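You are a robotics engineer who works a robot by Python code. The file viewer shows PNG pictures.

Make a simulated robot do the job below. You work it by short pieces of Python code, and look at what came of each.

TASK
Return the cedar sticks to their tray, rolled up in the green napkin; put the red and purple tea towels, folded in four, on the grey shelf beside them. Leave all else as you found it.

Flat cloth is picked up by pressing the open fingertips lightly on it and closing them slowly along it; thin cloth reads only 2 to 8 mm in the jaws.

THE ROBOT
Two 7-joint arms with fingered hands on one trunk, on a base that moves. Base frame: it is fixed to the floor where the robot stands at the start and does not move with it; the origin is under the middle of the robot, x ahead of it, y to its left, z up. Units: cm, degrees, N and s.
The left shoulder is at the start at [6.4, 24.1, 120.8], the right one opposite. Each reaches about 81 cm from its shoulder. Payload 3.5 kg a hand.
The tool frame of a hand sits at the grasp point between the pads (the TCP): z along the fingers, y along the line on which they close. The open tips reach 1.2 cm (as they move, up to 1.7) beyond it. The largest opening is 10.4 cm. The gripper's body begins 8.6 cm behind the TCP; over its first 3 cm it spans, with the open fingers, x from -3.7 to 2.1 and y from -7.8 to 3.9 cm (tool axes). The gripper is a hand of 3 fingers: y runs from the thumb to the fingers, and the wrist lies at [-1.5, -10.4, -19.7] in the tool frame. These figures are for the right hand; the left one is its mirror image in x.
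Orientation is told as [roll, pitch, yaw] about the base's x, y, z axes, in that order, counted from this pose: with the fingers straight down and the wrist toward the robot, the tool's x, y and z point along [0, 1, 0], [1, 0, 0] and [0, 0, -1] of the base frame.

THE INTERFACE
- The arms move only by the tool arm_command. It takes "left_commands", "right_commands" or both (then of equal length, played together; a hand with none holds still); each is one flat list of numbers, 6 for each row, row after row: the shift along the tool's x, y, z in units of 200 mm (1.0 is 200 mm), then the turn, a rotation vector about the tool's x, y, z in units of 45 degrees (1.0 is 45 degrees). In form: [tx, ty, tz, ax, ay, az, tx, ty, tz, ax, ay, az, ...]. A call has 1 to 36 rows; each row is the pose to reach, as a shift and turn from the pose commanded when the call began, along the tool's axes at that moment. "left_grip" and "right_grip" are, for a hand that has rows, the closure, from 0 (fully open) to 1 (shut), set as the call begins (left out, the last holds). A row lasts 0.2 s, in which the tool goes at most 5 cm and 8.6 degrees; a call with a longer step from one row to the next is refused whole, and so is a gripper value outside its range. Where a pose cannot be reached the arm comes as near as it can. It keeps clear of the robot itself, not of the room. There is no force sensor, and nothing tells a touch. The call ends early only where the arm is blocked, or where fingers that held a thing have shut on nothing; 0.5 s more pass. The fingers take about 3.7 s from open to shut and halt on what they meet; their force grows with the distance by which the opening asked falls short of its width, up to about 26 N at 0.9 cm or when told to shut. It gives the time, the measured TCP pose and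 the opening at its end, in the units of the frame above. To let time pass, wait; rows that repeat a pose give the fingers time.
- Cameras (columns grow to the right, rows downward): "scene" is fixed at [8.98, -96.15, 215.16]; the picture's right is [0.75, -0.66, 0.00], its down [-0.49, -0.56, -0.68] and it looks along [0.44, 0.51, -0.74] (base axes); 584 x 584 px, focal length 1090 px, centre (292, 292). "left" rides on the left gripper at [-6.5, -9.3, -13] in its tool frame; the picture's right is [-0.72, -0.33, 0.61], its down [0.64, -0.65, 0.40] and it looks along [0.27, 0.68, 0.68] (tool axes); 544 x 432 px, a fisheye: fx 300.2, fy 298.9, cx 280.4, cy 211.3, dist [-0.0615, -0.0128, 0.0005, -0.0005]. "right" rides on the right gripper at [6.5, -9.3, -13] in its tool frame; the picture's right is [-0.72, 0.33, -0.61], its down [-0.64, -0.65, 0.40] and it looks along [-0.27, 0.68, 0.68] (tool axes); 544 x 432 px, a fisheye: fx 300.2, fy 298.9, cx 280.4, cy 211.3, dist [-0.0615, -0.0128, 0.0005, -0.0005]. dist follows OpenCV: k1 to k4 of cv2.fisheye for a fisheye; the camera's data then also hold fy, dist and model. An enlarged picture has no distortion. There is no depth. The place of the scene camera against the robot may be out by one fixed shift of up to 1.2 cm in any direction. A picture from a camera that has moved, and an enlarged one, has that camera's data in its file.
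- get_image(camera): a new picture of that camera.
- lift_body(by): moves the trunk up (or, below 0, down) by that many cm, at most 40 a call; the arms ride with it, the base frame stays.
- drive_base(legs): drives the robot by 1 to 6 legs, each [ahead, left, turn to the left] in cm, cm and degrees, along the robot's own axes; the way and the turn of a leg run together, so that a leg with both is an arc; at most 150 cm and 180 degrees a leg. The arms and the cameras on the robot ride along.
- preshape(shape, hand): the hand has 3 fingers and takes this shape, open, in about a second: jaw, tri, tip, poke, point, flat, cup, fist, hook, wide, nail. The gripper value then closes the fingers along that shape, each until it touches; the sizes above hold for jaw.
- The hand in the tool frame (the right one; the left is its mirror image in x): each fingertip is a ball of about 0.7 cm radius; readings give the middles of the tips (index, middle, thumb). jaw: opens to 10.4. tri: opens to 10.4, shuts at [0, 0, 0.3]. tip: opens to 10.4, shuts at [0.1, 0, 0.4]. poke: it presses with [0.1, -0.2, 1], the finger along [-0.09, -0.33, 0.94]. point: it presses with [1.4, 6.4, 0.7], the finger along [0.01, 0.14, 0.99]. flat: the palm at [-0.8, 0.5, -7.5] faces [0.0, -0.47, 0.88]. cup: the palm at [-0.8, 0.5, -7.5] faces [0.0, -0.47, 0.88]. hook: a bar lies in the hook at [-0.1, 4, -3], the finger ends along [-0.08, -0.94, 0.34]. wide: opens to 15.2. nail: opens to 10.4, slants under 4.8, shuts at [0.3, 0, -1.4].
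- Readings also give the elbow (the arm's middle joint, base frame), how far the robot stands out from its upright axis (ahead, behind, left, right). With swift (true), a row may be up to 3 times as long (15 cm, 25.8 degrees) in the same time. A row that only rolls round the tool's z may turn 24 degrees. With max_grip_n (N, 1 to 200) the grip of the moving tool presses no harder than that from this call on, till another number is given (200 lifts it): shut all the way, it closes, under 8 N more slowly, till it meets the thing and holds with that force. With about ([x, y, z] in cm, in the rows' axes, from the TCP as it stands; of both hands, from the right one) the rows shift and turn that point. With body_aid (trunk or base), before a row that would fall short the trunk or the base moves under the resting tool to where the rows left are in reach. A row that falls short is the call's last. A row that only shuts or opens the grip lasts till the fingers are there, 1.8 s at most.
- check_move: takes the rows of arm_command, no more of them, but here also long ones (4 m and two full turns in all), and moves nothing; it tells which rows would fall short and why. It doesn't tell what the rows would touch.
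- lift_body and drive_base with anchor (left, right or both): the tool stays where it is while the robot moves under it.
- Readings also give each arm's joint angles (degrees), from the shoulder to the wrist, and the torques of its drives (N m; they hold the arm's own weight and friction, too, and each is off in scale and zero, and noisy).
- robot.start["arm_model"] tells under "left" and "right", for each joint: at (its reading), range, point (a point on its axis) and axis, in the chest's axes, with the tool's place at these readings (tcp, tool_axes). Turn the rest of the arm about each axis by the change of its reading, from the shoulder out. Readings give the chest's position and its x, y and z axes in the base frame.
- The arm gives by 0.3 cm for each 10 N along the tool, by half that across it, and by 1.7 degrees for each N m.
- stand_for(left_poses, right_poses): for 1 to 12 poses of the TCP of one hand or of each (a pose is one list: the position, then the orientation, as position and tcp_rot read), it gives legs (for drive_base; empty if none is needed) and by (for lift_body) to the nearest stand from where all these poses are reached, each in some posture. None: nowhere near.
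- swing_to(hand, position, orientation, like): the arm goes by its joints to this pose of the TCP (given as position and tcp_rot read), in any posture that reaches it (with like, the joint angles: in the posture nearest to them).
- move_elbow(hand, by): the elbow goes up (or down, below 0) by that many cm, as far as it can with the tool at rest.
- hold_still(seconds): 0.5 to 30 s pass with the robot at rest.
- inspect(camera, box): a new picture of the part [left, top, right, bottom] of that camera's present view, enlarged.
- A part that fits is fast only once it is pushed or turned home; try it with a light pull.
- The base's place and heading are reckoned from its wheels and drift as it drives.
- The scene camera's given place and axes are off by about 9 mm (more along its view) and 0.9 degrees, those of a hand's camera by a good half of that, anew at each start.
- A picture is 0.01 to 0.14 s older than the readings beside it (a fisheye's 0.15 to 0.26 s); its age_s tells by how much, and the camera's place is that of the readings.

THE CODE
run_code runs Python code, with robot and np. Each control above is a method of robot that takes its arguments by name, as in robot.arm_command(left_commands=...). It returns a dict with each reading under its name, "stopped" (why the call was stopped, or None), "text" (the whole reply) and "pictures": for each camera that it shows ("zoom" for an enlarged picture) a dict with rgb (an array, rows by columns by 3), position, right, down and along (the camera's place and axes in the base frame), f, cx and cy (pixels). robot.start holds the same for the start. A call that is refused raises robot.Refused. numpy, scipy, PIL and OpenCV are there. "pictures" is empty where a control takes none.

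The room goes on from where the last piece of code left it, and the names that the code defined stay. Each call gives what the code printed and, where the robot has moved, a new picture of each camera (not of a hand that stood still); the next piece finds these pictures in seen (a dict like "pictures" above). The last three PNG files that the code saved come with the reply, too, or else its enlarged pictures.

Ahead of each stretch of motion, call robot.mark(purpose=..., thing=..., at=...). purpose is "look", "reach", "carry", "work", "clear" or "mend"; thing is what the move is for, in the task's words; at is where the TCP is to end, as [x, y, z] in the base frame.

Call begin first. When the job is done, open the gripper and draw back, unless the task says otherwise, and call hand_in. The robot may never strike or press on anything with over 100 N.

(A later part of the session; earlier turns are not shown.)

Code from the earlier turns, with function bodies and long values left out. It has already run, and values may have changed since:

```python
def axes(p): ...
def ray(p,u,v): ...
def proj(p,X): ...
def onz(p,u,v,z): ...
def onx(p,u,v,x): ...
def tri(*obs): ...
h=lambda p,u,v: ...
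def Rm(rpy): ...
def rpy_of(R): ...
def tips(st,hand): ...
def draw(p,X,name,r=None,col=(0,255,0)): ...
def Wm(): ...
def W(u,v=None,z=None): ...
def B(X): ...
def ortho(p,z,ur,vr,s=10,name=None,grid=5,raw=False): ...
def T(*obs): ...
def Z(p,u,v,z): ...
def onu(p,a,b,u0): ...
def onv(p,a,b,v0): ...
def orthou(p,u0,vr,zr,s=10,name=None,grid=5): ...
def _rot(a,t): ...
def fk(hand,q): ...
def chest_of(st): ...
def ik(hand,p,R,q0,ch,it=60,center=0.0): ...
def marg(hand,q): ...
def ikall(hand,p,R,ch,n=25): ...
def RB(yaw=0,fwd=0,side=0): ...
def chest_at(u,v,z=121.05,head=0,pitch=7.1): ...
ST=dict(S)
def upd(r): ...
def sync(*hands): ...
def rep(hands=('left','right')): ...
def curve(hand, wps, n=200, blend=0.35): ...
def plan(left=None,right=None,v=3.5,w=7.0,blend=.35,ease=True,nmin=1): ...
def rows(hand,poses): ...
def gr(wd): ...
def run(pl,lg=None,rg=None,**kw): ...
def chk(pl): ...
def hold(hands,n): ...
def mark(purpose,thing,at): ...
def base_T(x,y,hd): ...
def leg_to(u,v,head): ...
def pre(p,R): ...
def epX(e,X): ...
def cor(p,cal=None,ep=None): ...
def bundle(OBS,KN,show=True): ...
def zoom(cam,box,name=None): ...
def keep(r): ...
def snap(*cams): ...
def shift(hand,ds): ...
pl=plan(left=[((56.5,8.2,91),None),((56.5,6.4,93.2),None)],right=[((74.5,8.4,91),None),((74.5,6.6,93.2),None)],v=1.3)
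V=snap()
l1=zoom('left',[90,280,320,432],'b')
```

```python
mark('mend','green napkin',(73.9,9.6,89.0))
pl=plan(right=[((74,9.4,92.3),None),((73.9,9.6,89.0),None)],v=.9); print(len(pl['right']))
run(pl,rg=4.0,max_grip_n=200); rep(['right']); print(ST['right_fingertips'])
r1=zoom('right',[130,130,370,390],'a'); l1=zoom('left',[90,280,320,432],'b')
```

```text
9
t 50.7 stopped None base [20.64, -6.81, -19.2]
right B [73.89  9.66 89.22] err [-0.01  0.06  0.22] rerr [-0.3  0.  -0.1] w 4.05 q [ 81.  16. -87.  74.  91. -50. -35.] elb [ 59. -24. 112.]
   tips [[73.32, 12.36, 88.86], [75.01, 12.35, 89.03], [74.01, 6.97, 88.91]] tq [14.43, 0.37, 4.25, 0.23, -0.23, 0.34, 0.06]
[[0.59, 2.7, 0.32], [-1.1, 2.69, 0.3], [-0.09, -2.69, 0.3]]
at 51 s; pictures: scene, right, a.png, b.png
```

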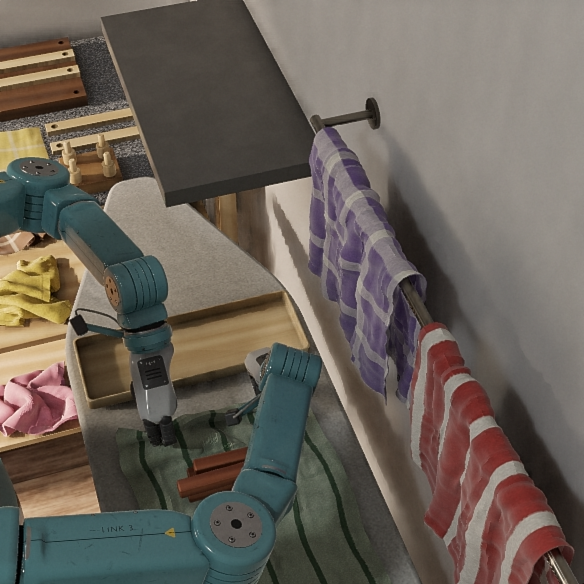

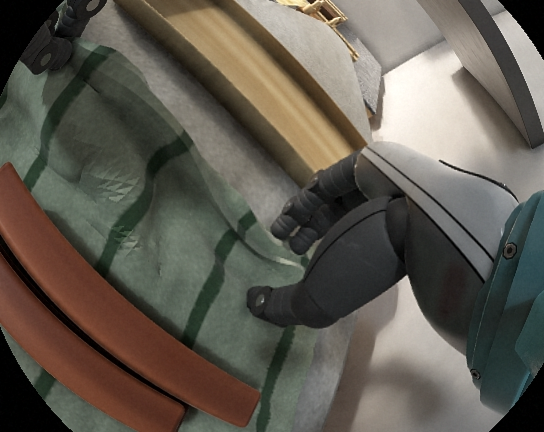

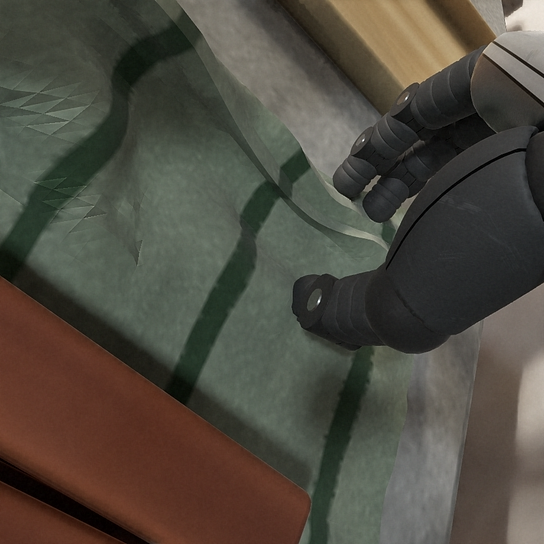

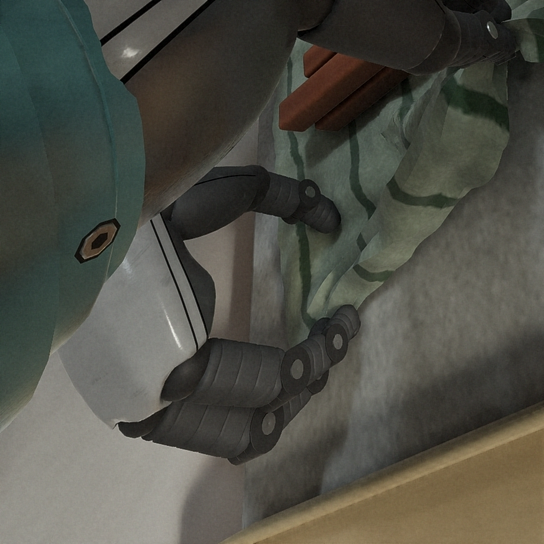

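```python
ds=[(0,-min(1.5,.25*(i+1)),-.03) for i in range(9)]
run({'right':shift('right',ds)},rg=0); rep(['right']); print(ST['right_fingertips'])
r1=zoom('right',[190,190,350,350],'a'); l1=zoom('left',[90,280,320,432],'b')
```

```text
t 53.2 stopped None base [20.64, -6.82, -19.2]
right B [73.91  8.22 89.32] err [0.01 0.12 0.35] rerr [-0.2 -0.1 -0.1] w 0.0 q [ 80.  19. -86.  76.  91. -50. -36.] elb [ 59. -26. 112.]
   tips [[73.35, 8.87, 88.72], [75.04, 8.1, 89.0], [73.78, 7.49, 88.86]] tq [13.96, 0.43, 3.59, 0.27, -0.02, 0.1, 0.04]
[[0.61, 0.65, 0.55], [-1.1, -0.12, 0.42], [0.17, -0.73, 0.44]]
at 53 s; pictures: scene, right, a.png, b.png
```

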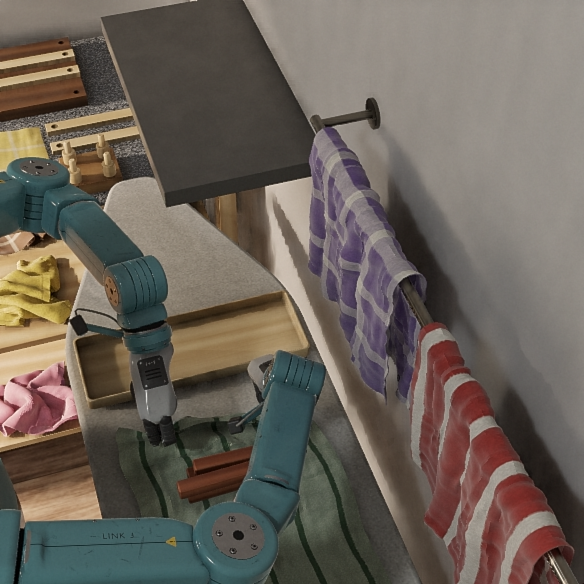

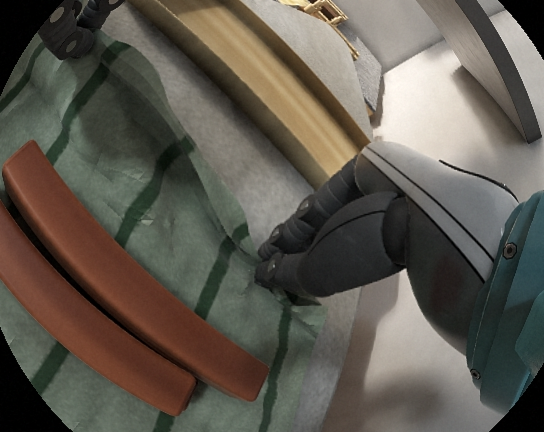

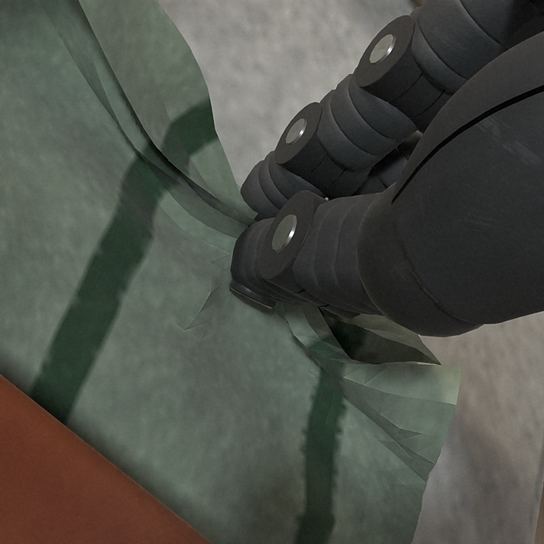

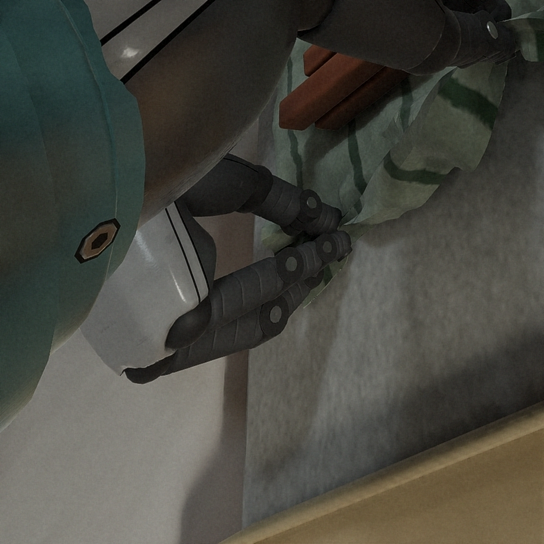

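```python
mark('work','green napkin',(74,-0.6,93.8))
pl=plan(left=[((56.5,6.3,93.3),None),((56.5,5.6,93.8),None),((56.5,2.6,94.7),None)],right=[((73.9,7.8,91),None),((74,5.9,93.6),None),((74,2.6,94.7),None)],v=1.2)
run(pl); rep(); print(ST['left_fingertips'],ST['right_fingertips'])
r1=zoom('right',[30,30,390,432],'a'); l1=zoom('left',[100,120,420,432],'b'); s1=zoom('scene',[100,380,300,550],'c')
```

```text
t 55.5 stopped None base [20.64, -6.81, -19.2]
left B [56.55  2.64 94.66] err [ 0.05  0.04 -0.04] rerr [ 0.2  0.1 -0.1] w 0.0 q [ 73.  26. -76. 116.  78. -65. -10.] elb [ 51.  40. 110.]
   tips [[56.0, 2.33, 94.21], [57.61, 2.62, 94.29], [56.64, 3.51, 94.3]] tq [9.32, 0.51, 7.11, 2.41, -0.22, 0.56, 0.09]
right B [73.98  2.57 94.78] err [-0.02 -0.03  0.08] rerr [-0.1 -0.1 -0.1] w 0.0 q [ 85.  29. -84.  86.  96. -55. -36.] elb [ 58. -31. 115.]
   tips [[73.42, 3.22, 94.18], [75.21, 2.48, 94.51], [73.85, 1.84, 94.33]] tq [15.77, 0.44, 6.28, 0.68, 0.32, 0.51, 0.12]
[[-0.55, 0.31, 0.45], [1.06, 0.02, 0.37], [0.09, -0.87, 0.36]] [[0.61, 0.65, 0.55], [-1.2, -0.1, 0.38], [0.17, -0.73, 0.44]]
at 56 s; pictures: scene, right, left, a.png, b.png, c.png
```

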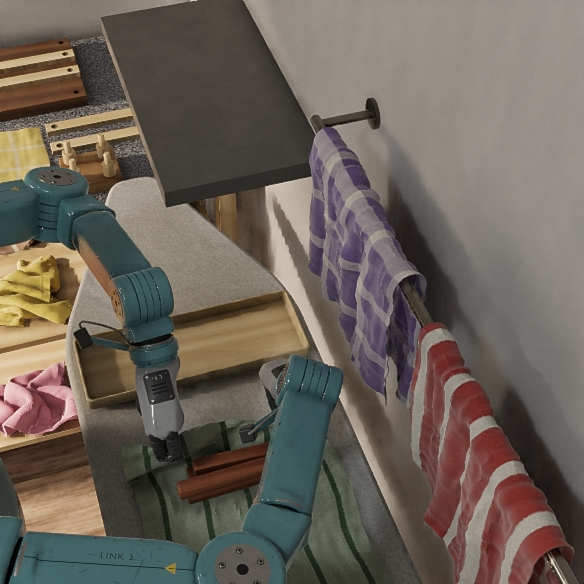

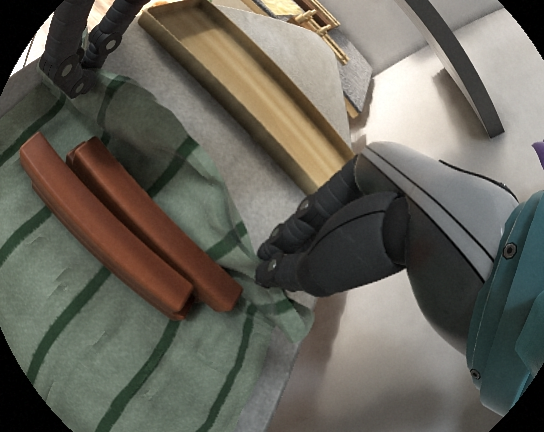

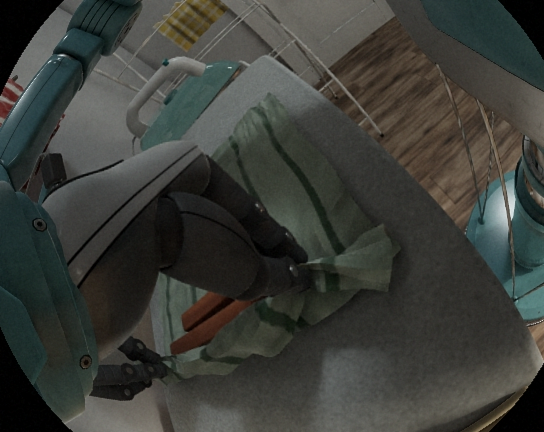

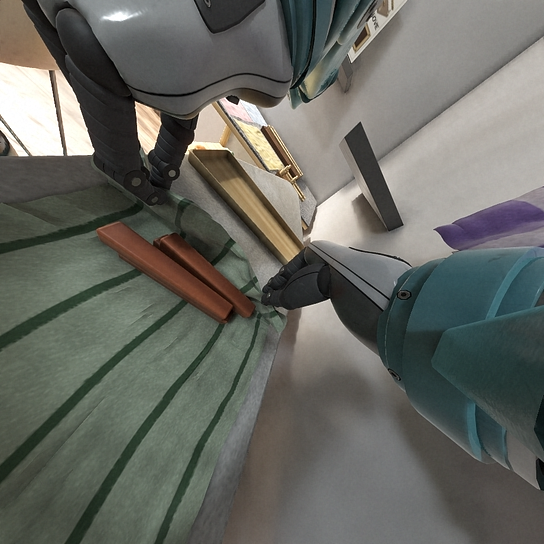

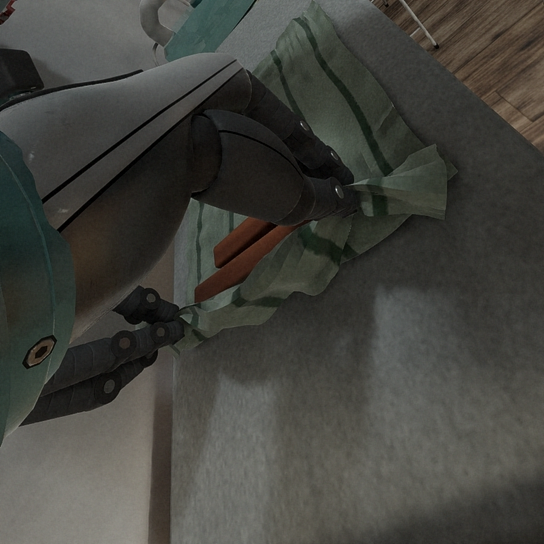

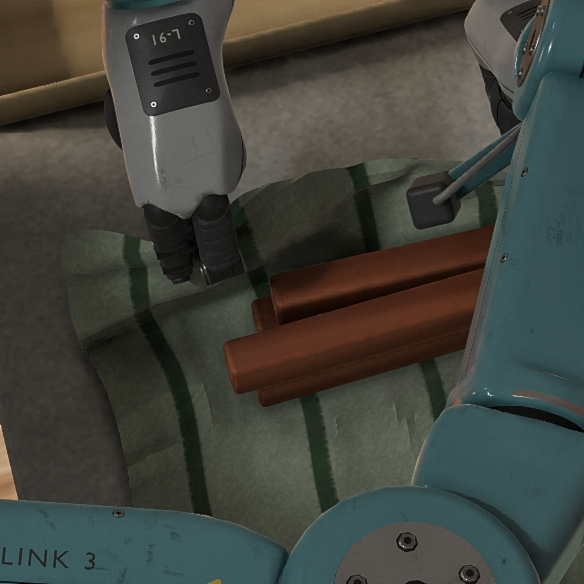

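```python
pl=plan(left=[((55.7,2.0,95.3),None),((55.6,-1.0,94.6),None)],right=[((74.7,2.0,95.3),None),((74.8,-1.0,94.6),None)],v=.9)
run(pl); rep(); print(ST['left_fingertips'],ST['right_fingertips'])
r1=zoom('right',[20,60,340,380],'a'); l1=zoom('left',[100,120,420,432],'b'); s1=zoom('scene',[100,380,320,560],'c')
```

```text
t 57.2 stopped None base [20.64, -6.81, -19.2]
left B [55.7  -0.96 94.64] err [0.1  0.04 0.04] rerr [ 0.2  0.3 -0.1] w 0.0 q [ 73.  20. -78. 114.  74. -66.  -6.] elb [ 52.  36. 109.]
   tips [[55.15, -1.27, 94.19], [56.76, -0.98, 94.28], [55.79, -0.09, 94.28]] tq [8.06, -1.02, 6.36, 3.32, 0.51, 0.44, 0.26]
right B [74.66 -0.95 94.6 ] err [-0.14  0.05 -0.  ] rerr [-0.1  0.1 -0.2] w 0.0 q [ 84.  34. -82.  86.  98. -57. -41.] elb [ 57. -33. 115.]
   tips [[74.1, -0.31, 94.0], [75.89, -1.05, 94.32], [74.53, -1.68, 94.15]] tq [16.48, 1.88, 6.6, -0.44, -0.32, 0.96, -0.08]
[[-0.55, 0.31, 0.45], [1.06, 0.02, 0.37], [0.09, -0.87, 0.36]] [[0.61, 0.65, 0.55], [-1.2, -0.1, 0.38], [0.17, -0.73, 0.44]]
at 57 s; pictures: scene, right, left, a.png, b.png, c.png
```

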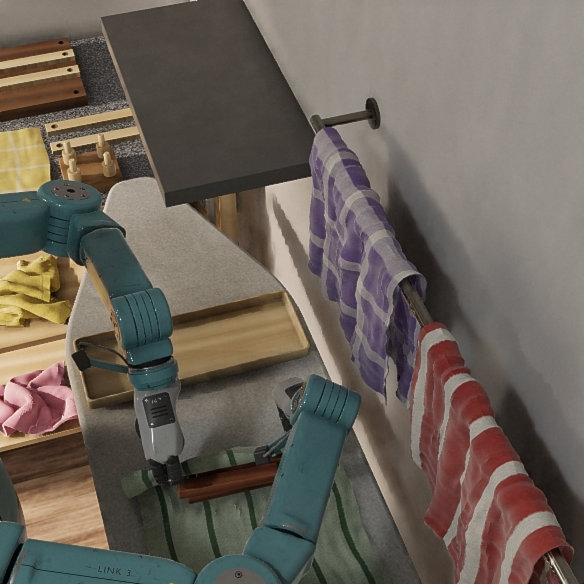

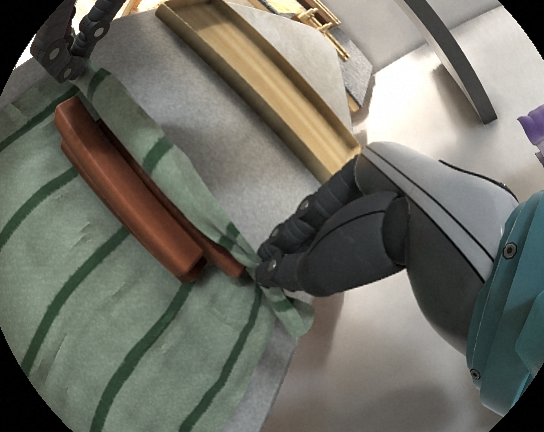

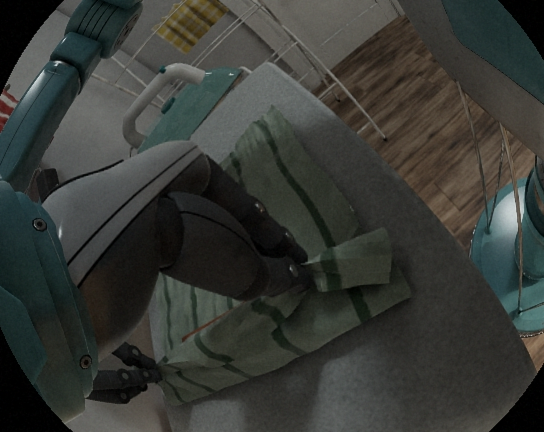

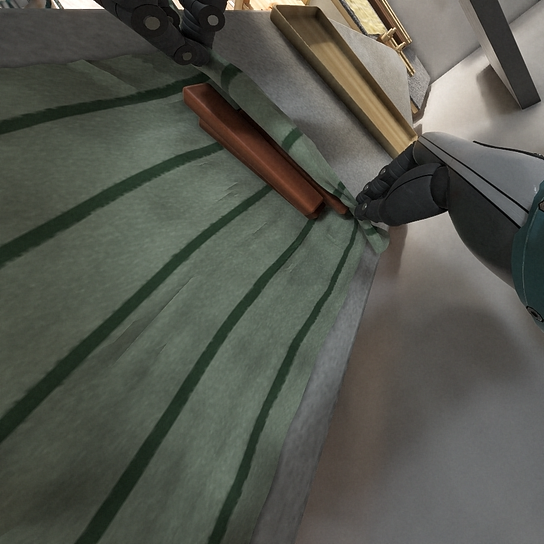

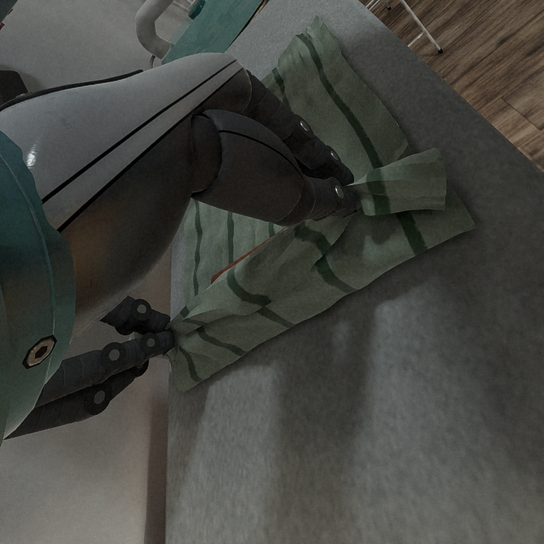

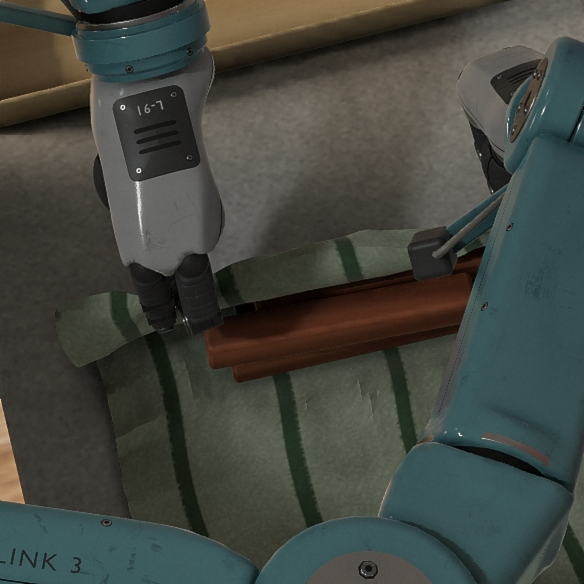

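```python
print('lower right stick near bottom',Z(s1,240,381,88.25),'upper right near top',Z(s1,211,347,92.0),Z(s1,207,329,92),'far',Z(s1,468,274,92),Z(s1,472,295,92))
V=snap()
ortho(V['right'],88.3,(46,86),(-30,12),16,'a'); ortho(V['left'],88.3,(46,86),(-30,12),16,'b'); l1=zoom('left',[140,230,420,420],'c')
```

```text
lower right stick near bottom [58.59 -2.19 88.25] upper right near top [57.34 -2.18 92.  ] [57.42 -1.07 92.  ] far [71.04 -2.07 92.  ] [70.84 -3.37 92.  ]
at 57 s; pictures: a.png, b.png, c.png
```

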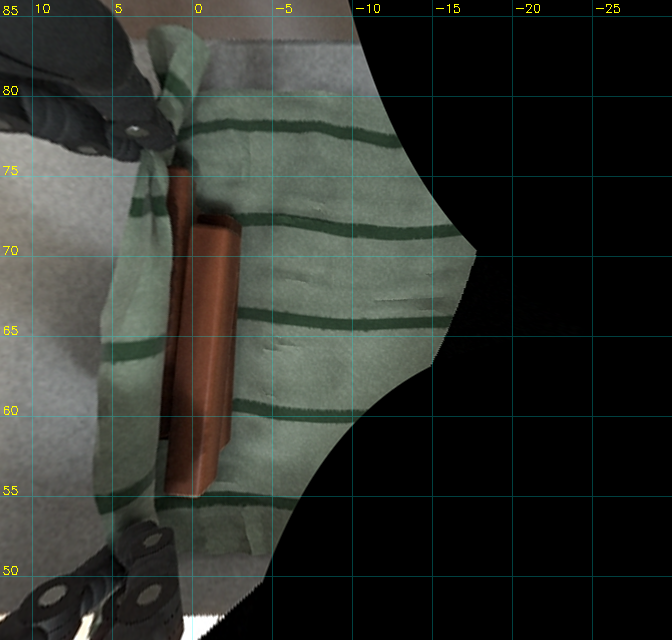

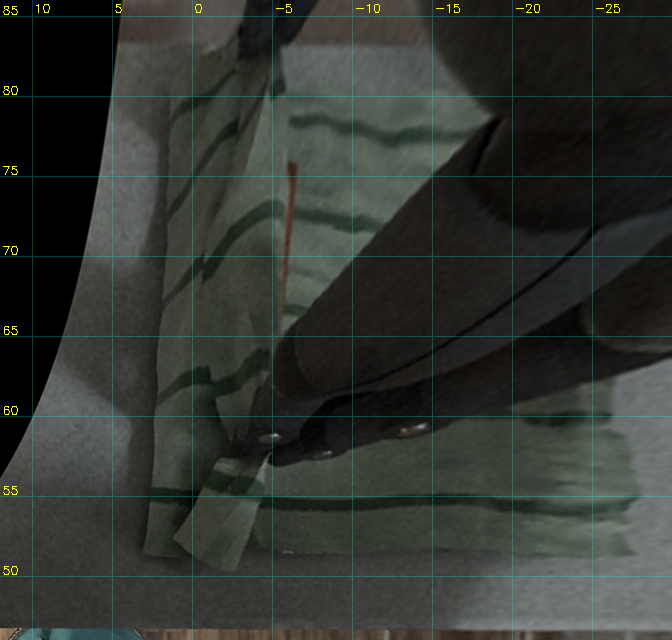

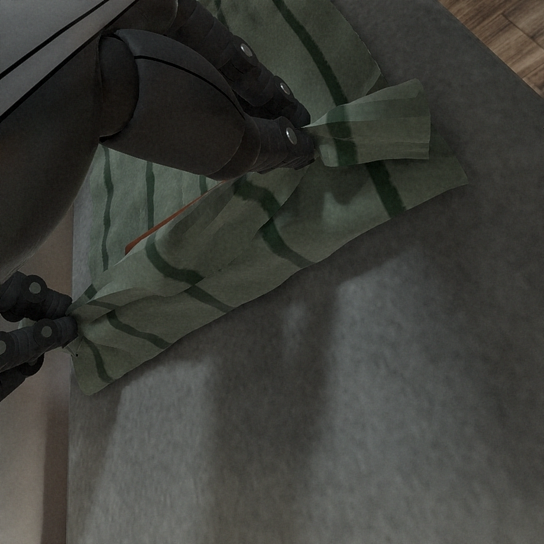

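```python
pl=plan(left=[((55.9,-2.0,93.2),RB(-90,0,20))],right=[((74.6,-2.2,93.4),RB(90,5,15))],v=.8,w=5)
run(pl); rep()
s1=zoom('scene',[100,380,320,560],'c'); r1=zoom('right',[20,60,340,380],'a'); l1=zoom('left',[140,200,420,420],'b')
```

```text
t 58.9 stopped None base [20.64, -6.81, -19.2]
left B [55.92 -1.94 93.23] err [0.02 0.06 0.03] rerr [-0.   0.2  0. ] w 0.0 q [ 82.   5. -85. 102.  75. -79.   0.] elb [ 55.  29. 113.]
   tips [[55.38, -2.08, 92.7], [56.99, -1.85, 92.8], [56.02, -1.0, 93.19]] tq [9.88, -1.69, 6.71, 1.95, -0.14, 0.14, 0.2]
right B [74.59 -2.24 93.49] err [-0.01 -0.04  0.09] rerr [-0.1 -0.2  0. ] w 0.0 q [ 73.  41. -74.  87. 110. -49. -57.] elb [ 54. -37. 112.]
   tips [[74.03, -1.46, 93.08], [75.82, -2.27, 93.2], [74.46, -2.83, 92.86]] tq [14.73, 1.39, 6.35, 0.95, 0.36, 0.64, 0.04]
at 59 s; pictures: scene, right, left, c.png, a.png, b.png
```

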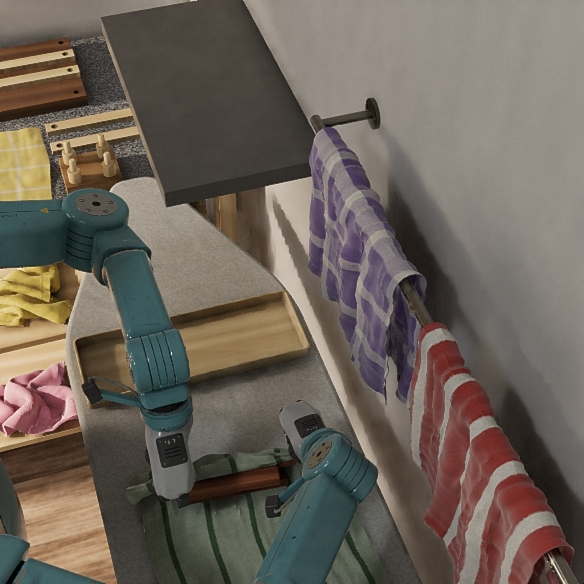

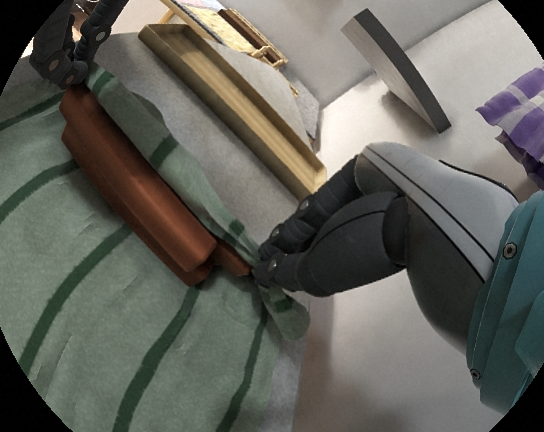

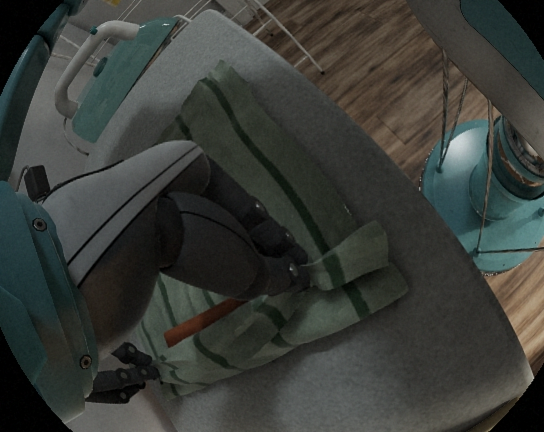

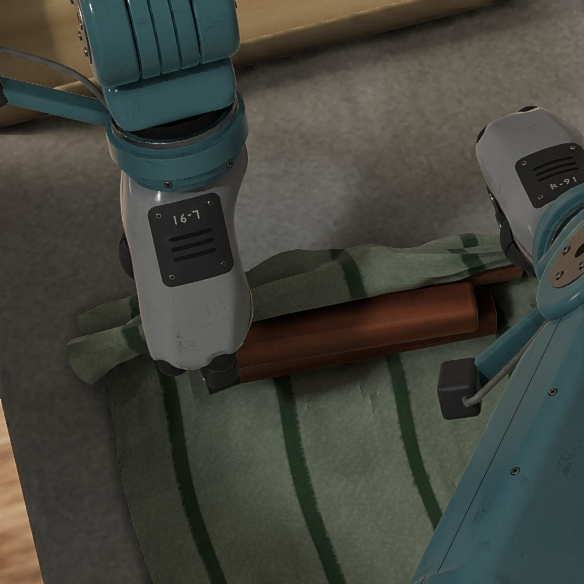

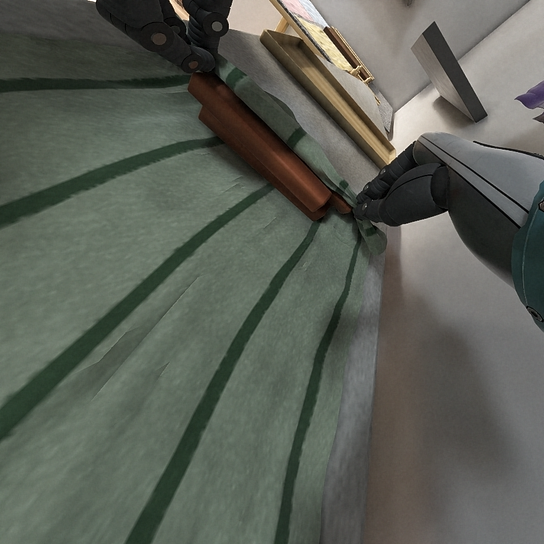

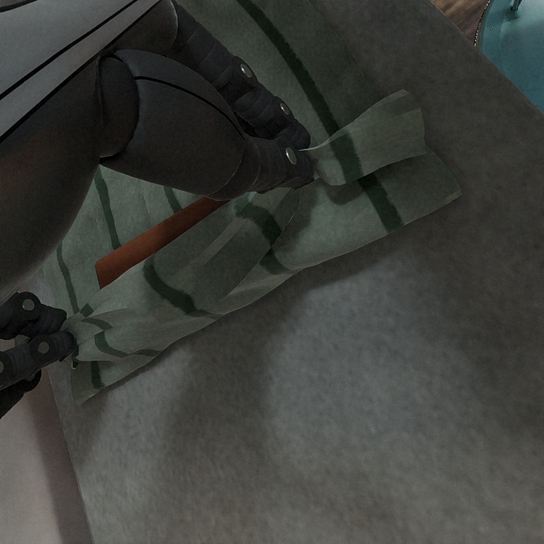

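```python
mark('mend','green napkin',(73.7,7.6,89.2))
pl=plan(left=[((56.3,2.0,95),RB(-90,0,5)),((56.6,6.4,93),RB(-90,0,0)),((56.6,8.0,89.25),None)],right=[((74.1,2,95),RB(90,5,4)),((73.7,6.0,93),RB(90,5,0)),((73.7,7.6,89.15),None)],v=1.6,w=6,blend=.5)
run(pl); rep()
l1=zoom('left',[120,170,420,432],'b'); r1=zoom('right',[20,30,340,380],'a')
```

```text
t 61.5 stopped None base [20.63, -6.81, -19.2]
left B [56.6   8.06 89.26] err [-0.    0.06  0.01] rerr [ 0.1 -0.2  0.2] w 0.0 q [ 66.  36. -78. 116.  78. -60. -22.] elb [ 47.  44. 108.]
   tips [[56.04, 7.75, 88.81], [57.71, 8.03, 88.94], [56.69, 8.93, 88.9]] tq [8.05, 1.29, 6.19, 2.8, -0.19, 0.41, 0.12]
right B [73.7   7.59 89.34] err [ 0.   -0.01  0.19] rerr [-0.3 -0.2  0.1] w 0.0 q [ 81.  20. -87.  78.  92. -49. -35.] elb [ 58. -26. 113.]
   tips [[73.15, 8.25, 88.74], [74.93, 7.49, 89.07], [73.57, 6.87, 88.88]] tq [14.78, 0.05, 4.75, 0.6, 0.04, 0.48, 0.08]
at 62 s; pictures: scene, right, left, b.png, a.png
```

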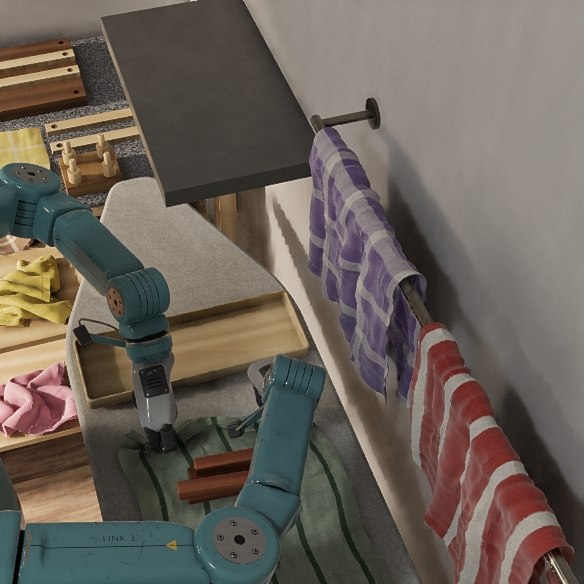

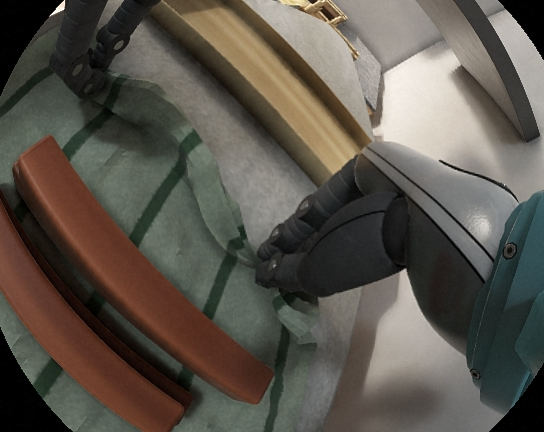

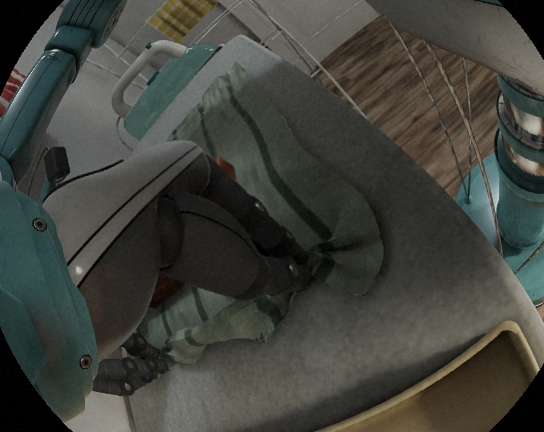

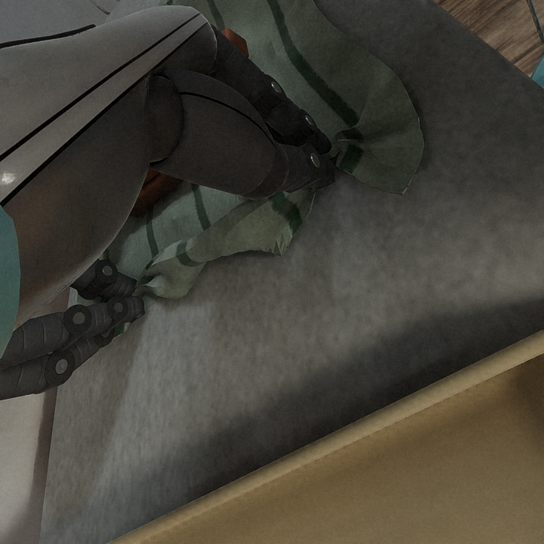

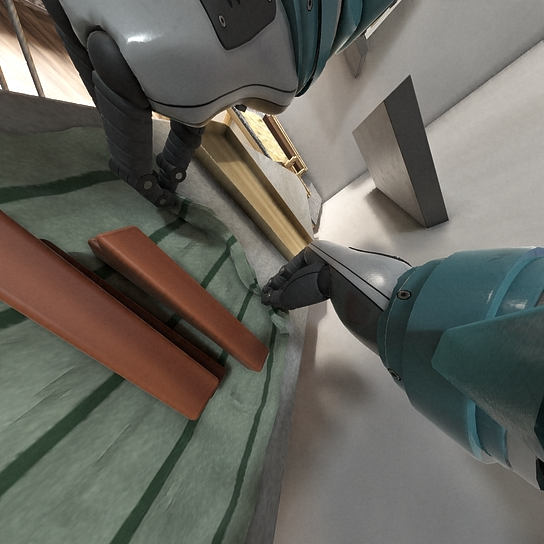

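```python
ds=[(0,min(1.9,.28*(i+1)),-.1) for i in range(8)]
pl={'left':shift('left',ds),'right':shift('right',ds)}
run(pl,lg=3.7,rg=3.7); rep()
pl=plan(left=[((56.4,11,92.3),RB(-82,0)),((55.3,12.5,94),RB(0,0))],right=[((73.9,11,92.3),RB(82,4)),((75.3,12.5,94),RB(0,0))],v=1.6,w=8.3,blend=.3); print(len(pl['left']))
chk(pl)
```

```text
t 67.3 stopped None base [20.64, -6.82, -19.2]
left B [56.6   9.92 89.21] err [-0.    0.02  0.06] rerr [ 0.1 -0.2  0.2] w 3.81 q [ 66.  39. -77. 117.  80. -60. -24.] elb [ 46.  45. 108.]
   tips [[56.08, 7.27, 88.81], [57.72, 7.29, 88.81], [56.59, 12.59, 88.9]] tq [8.4, 0.69, 6.63, 2.69, -0.11, 0.42, 0.12]
right B [73.68  9.44 89.23] err [-0.02 -0.06  0.18] rerr [0.1 0.  0.1] w 3.07 q [ 81.  16. -87.  75.  91. -50. -34.] elb [ 59. -25. 113.]
   tips [[73.18, 11.8, 88.9], [74.8, 11.6, 89.01], [73.65, 7.53, 89.07]] tq [15.07, -0.45, 4.69, 1.06, 0.27, 0.45, 0.04]
14
every row is in reach
left fingertips at the last pose, as now bent (base frame): [[57.7, -12.6, 93.6], [58.4, -11.1, 93.6], [53.2, -10.0, 93.7]]
right fingertips at the last pose, as now bent (base frame): [[76.2, -19.6, 93.6], [75.6, -21.2, 93.6], [71.6, -18.2, 93.7]]
at 68 s; pictures: scene, right, left
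```

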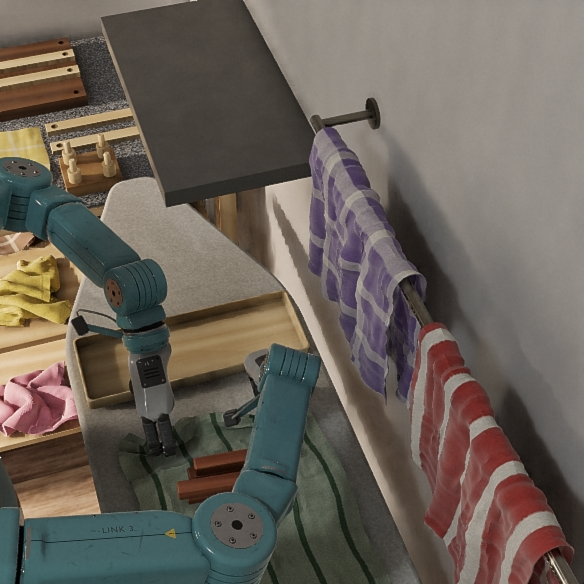

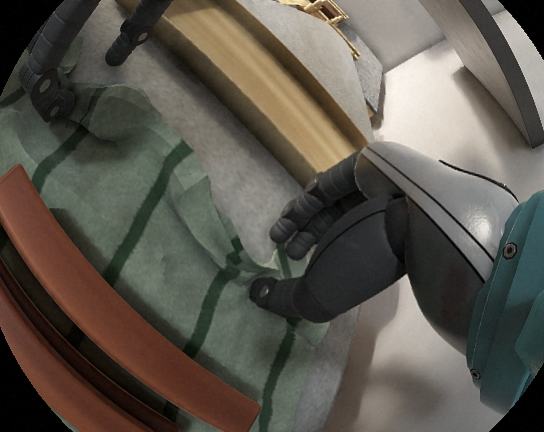

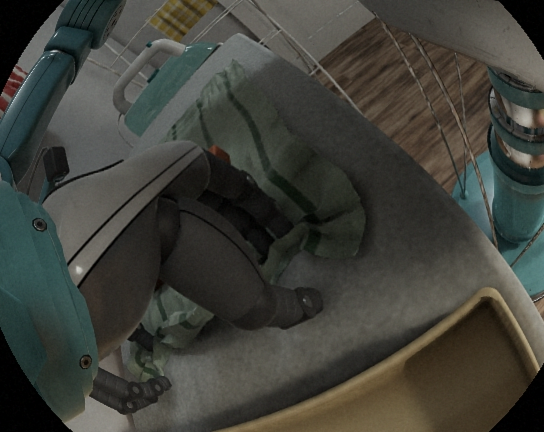

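```python
pl=plan(left=[((56.4,10.6,92.6),RB(-84,0)),((55.3,12,94.5),RB(0,0))],right=[((73.9,10.4,92.6),RB(84,4)),((75.3,12,94.5),RB(0,0))],v=1.6,w=8.3,blend=.3)
run(pl); rep()
V=snap(); ortho(V['right'],88.4,(46,86),(-8,22),18,'a'); ortho(V['left'],88.4,(46,86),(-8,22),18,'b'); s1=zoom('scene',[100,370,330,550],'c')
```

```text
t 71.0 stopped None base [20.64, -6.81, -19.2]
left B [55.34 12.05 94.54] err [0.04 0.05 0.04] rerr [-0.1  0.2 -0. ] w 3.81 q [  60.   26.  -75.  142.   25. -115.   84.] elb [ 48.  40. 104.]
   tips [[57.99, 11.54, 94.14], [57.97, 13.18, 94.16], [52.67, 12.03, 94.23]] tq [7.06, 0.69, 5.29, 2.94, -0.9, 0.15, 0.06]
right B [75.29 11.99 94.55] err [-0.01 -0.01  0.05] rerr [ 0.  -0.   0.2] w 3.47 q [ 87.   2. -90.  81.  44. -85.  87.] elb [ 59. -17. 116.]
   tips [[77.75, 12.57, 94.21], [77.8, 10.92, 94.18], [72.72, 11.99, 94.27]] tq [16.44, -1.27, 5.57, 0.23, -0.57, 0.29, 0.05]
at 71 s; pictures: scene, right, left, a.png, b.png, c.png
```

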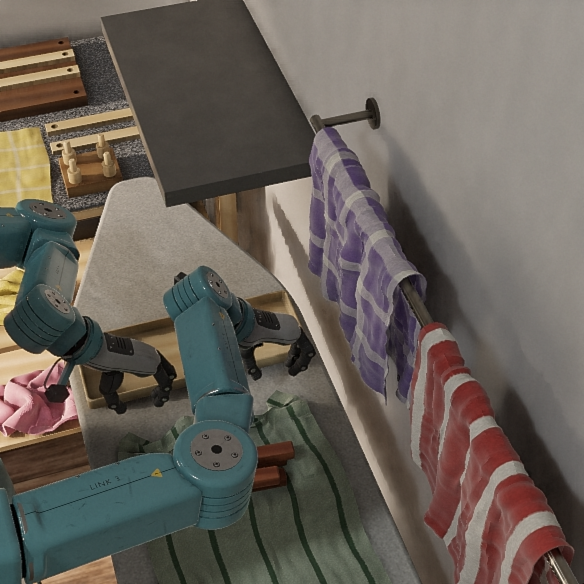

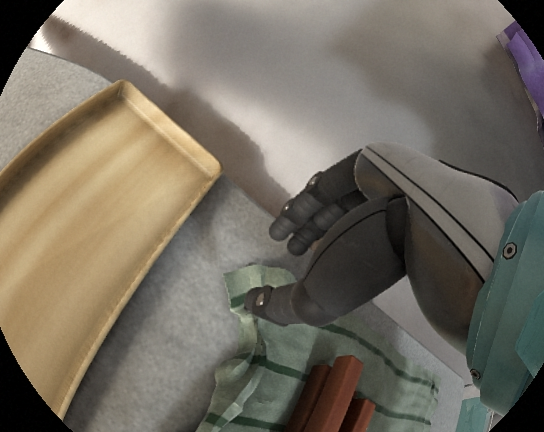

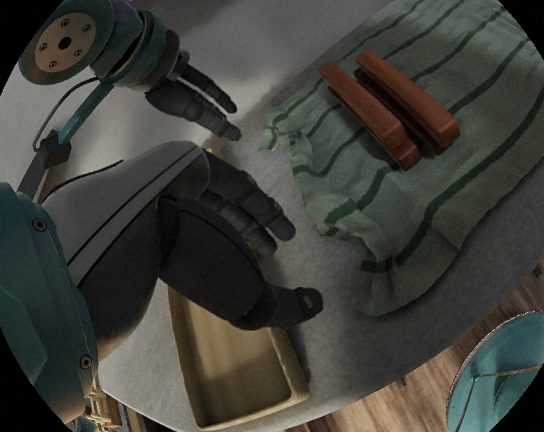

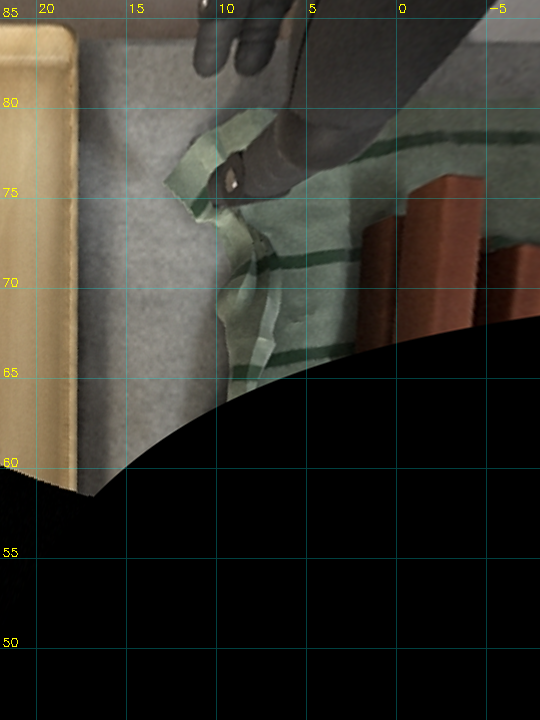

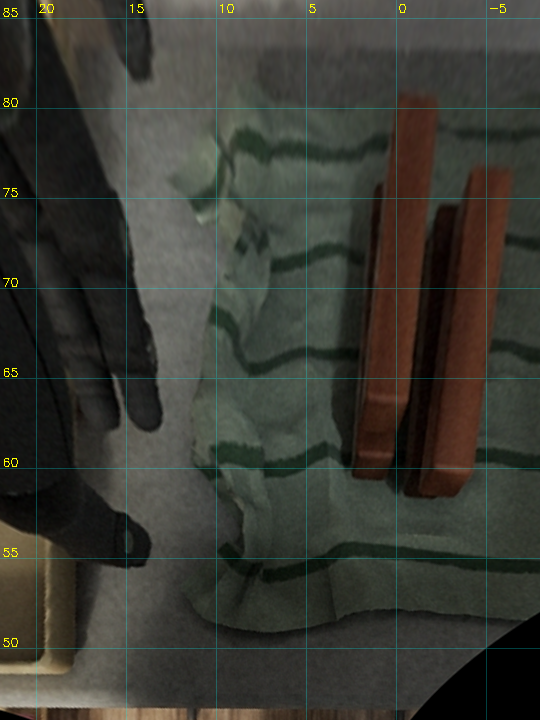

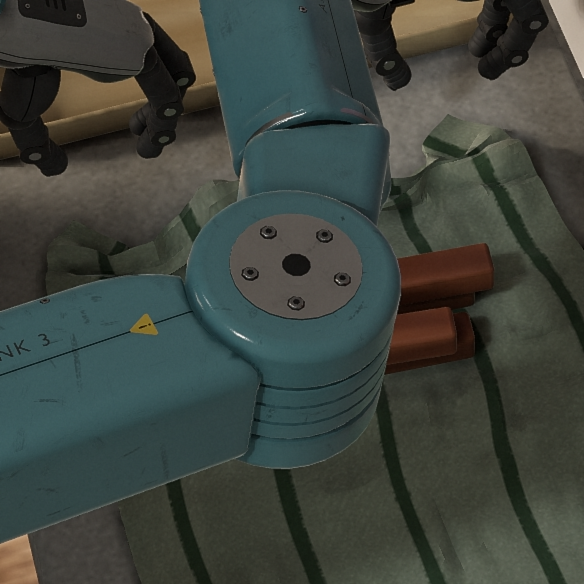

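```python
l1=zoom('left',[300,170,440,330],'a'); l2=zoom('left',[245,100,365,230],'b'); r1=zoom('right',[170,250,330,432],'c')
```

```text
at 71 s; pictures: a.png, b.png, c.png
```

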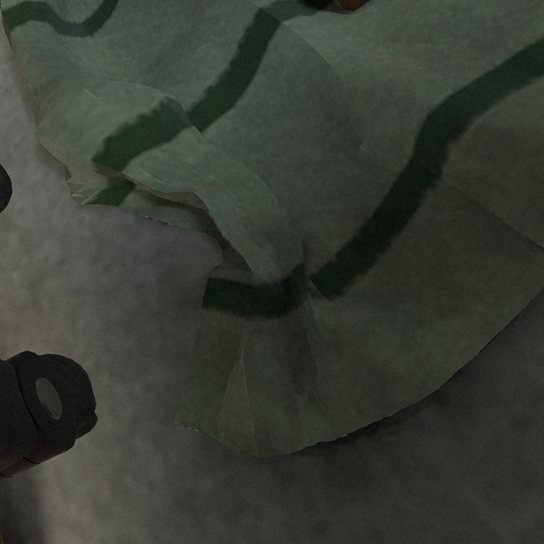

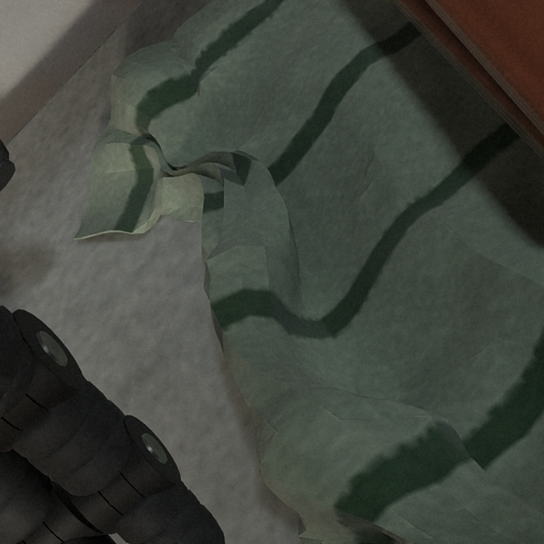

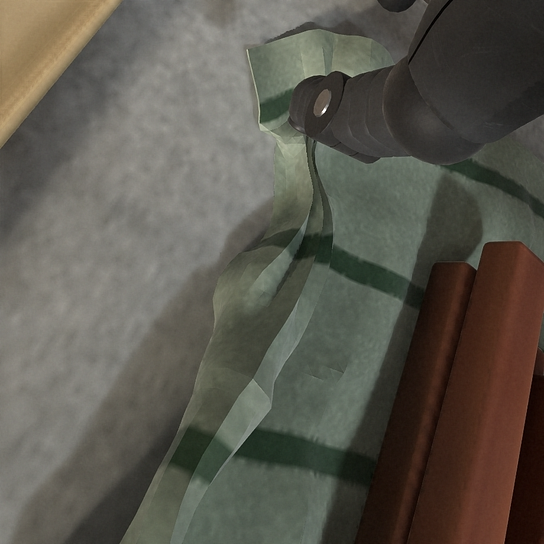

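```python
print('far corner',T((l2,76,239),(r1,247,50)),'stripe5',T((l2,127,231),(r1,259,112)),'pt',T((l2,150,231),(r1,261,128)))
print('far edge',[Z(r1,*a,88.5) for a in[(320,30),(378,40),(275,150),(275,190)]])
print('near corner',Z(l1,176,424,88.2),Z(l1,176,424,88.6),'stripe1',Z(l1,204,293,88.3),'side',Z(l1,262,457,88.5),Z(l1,420,400,88.5))
print(T((l1,176,424),(s1,48,250)))
print('sticks: left col near top',Z(V['left'],386,130,92),Z(V['left'],402,124,92),'bottom',Z(V['left'],405,169,88.25),Z(V['left'],420,159,88.25),'right col',Z(V['left'],444,126,92),Z(V['left'],458,122,92),Z(V['left'],439,153,88.25))
ch=chest_of(ST)
for yaw,fw in[(0,0),(-20,0),(0,-15),(-30,0),(-20,-10)]:
  for p in [(54,10.4,89.1),(53,2,98),(52.5,-4,91)]:
    q,e,P=ik('left',W(p),RB(yaw,fw),ST['left_joint angles'],ch,60,.3); print(yaw,fw,p,q.round(0),round(e,2))
```

```text
far corner (array([75.95, 12.84, 88.24]), array([0.01, 0.01])) stripe5 (array([74.23, 11.26, 88.29]), array([0.02, 0.02])) pt (array([73.94, 10.77, 87.9 ]), array([0.02, 0.02]))
far edge [array([78.52, 10.6 , 88.5 ]), array([80.02,  7.84, 88.5 ]), array([73.32, 10.15, 88.5 ]), array([72.17,  9.51, 88.5 ])]
near corner [53.39 12.14 88.2 ] [53.24 12.01 88.6 ] stripe1 [55.64  9.76 88.3 ] side [51.6  10.66 88.5 ] [50.84  7.19 88.5 ]
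(array([52.09, 11.03, 89.21]), array([1.07, 1.07]))
sticks: left col near top [60.84  1.73 92.  ] [60.21  0.55 92.  ] bottom [59.76  2.32 88.25] [59.49  0.8  88.25] right col [57.49 -1.39 92.  ] [56.91 -2.35 92.  ] [58.64 -0.72 88.25]
0 0 (54, 10.4, 89.1) [  76.   24. -103.  138.   26. -103.  106.] 0.0
0 0 (53, 2, 98) [ 111.    0. -105.  132.   61.  -92.  130.] 0.0
0 0 (52.5, -4, 91) [  91.  -10. -107.  118.   47. -100.  125.] 0.0
-20 0 (54, 10.4, 89.1) [ 63.  34. -89. 140.  21. -90.  75.] 0.0
-20 0 (53, 2, 98) [ 104.   10. -102.  136.   51.  -87.  106.] 0.0
-20 0 (52.5, -4, 91) [  84.   -0. -103.  123.   35.  -94.  100.] 0.0
0 -15 (54, 10.4, 89.1) [  86.   25. -102.  131.   50.  -89.  104.] 0.0
0 -15 (53, 2, 98) [ 109.    6. -101.  124.   74.  -84.  115.] 0.0
0 -15 (52.5, -4, 91) [  93.   -5. -103.  112.   61.  -89.  115.] 0.0
-30 0 (54, 10.4, 89.1) [ 60.  38. -85. 140.  25. -82.  62.] 0.0
-30 0 (53, 2, 98) [ 99.  15. -98. 137.  48. -83.  92.] 0.0
-30 0 (52.5, -4, 91) [ 79.   4. -99. 124.  32. -89.  86.] 0.0
-20 -10 (54, 10.4, 89.1) [ 72.  34. -91. 135.  39. -84.  77.] 0.0
-20 -10 (53, 2, 98) [102.  14. -98. 131.  61. -81.  97.] 0.0
-20 -10 (52.5, -4, 91) [  86.    2. -100.  119.   47.  -86.   96.] 0.0
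at 71 s; pictures: none, as the robot has not moved
```

```python
full=plan(left=[((53.4,9.9,92),RB(-8,0)),((53.4,9.9,89.1),None),((53.2,12.8,91),None),((53.2,3,99),RB(-15,0)),((53.2,-5.5,90.5),RB(-15,0))],right=[((76.3,10.6,92),RB(0,0)),((76.3,10.6,89.05),None),((76.5,13,91),None),((76.5,3,99),None),((76.5,-5.5,90.5),None)],v=2.5,blend=.2); chk(full)
```

```text
left hand would fall short: row 5, 6, 7, 8, 9, 10, 11, 12, 13, 14, 15 (row 5: joint 4 at its end (1 is at the shoulder); short by 0.9 cm and 0.0 degrees; the last pose is in reach with the trunk moved by 5.0 cm; with body_aid the robot looks for a place from which the rows are in reach)
left fingertips at the last pose, as now bent (base frame): [[48.0, -28.7, 90.1], [49.0, -27.4, 90.1], [44.3, -25.0, 90.2]]
right fingertips at the last pose, as now bent (base frame): [[70.1, -36.6, 90.2], [69.5, -38.2, 90.2], [65.2, -35.1, 90.2]]
at 71 s; pictures: scene
```

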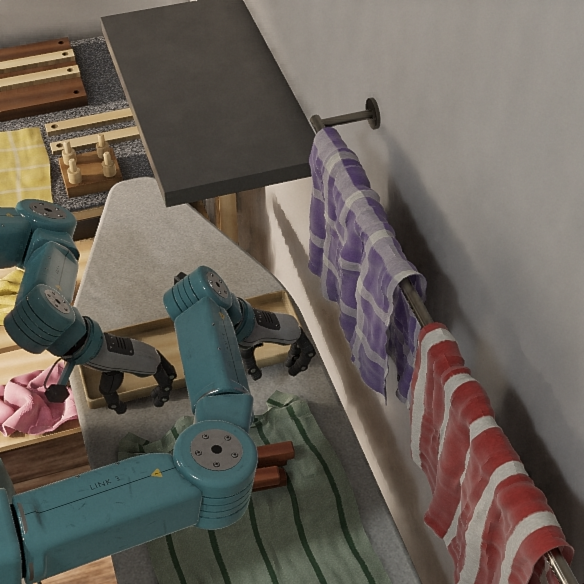

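```python
full=plan(left=[((53.5,9.8,92),RB(-30,0)),((53.5,9.8,89.1),None),((53.2,12.8,91),RB(-40,0)),((53.2,3,99),RB(-40,0)),((53.2,-5.5,90.5),RB(-30,0))],right=[((76.3,10.6,92),RB(0,0)),((76.3,10.6,89.05),None),((76.5,13,91),None),((76.5,3,99),None),((76.5,-5.5,90.5),None)],v=2.5,blend=.2); chk(full)
```

```text
left hand would fall short: row 5, 10, 11, 12, 13, 14, 15, 16, 17, 18 (row 5: the arm would meet the robot's body; short by 0.6 cm and 4.0 degrees; another posture of the arm reaches the last pose; with body_aid the robot looks for a place from which the rows are in reach)
left fingertips at the last pose, as now bent (base frame): [[47.4, -29.1, 90.1], [48.7, -28.1, 90.1], [44.8, -24.5, 90.2]]
right fingertips at the last pose, as now bent (base frame): [[70.1, -36.6, 90.2], [69.5, -38.2, 90.2], [65.2, -35.1, 90.2]]
at 71 s; pictures: scene
```

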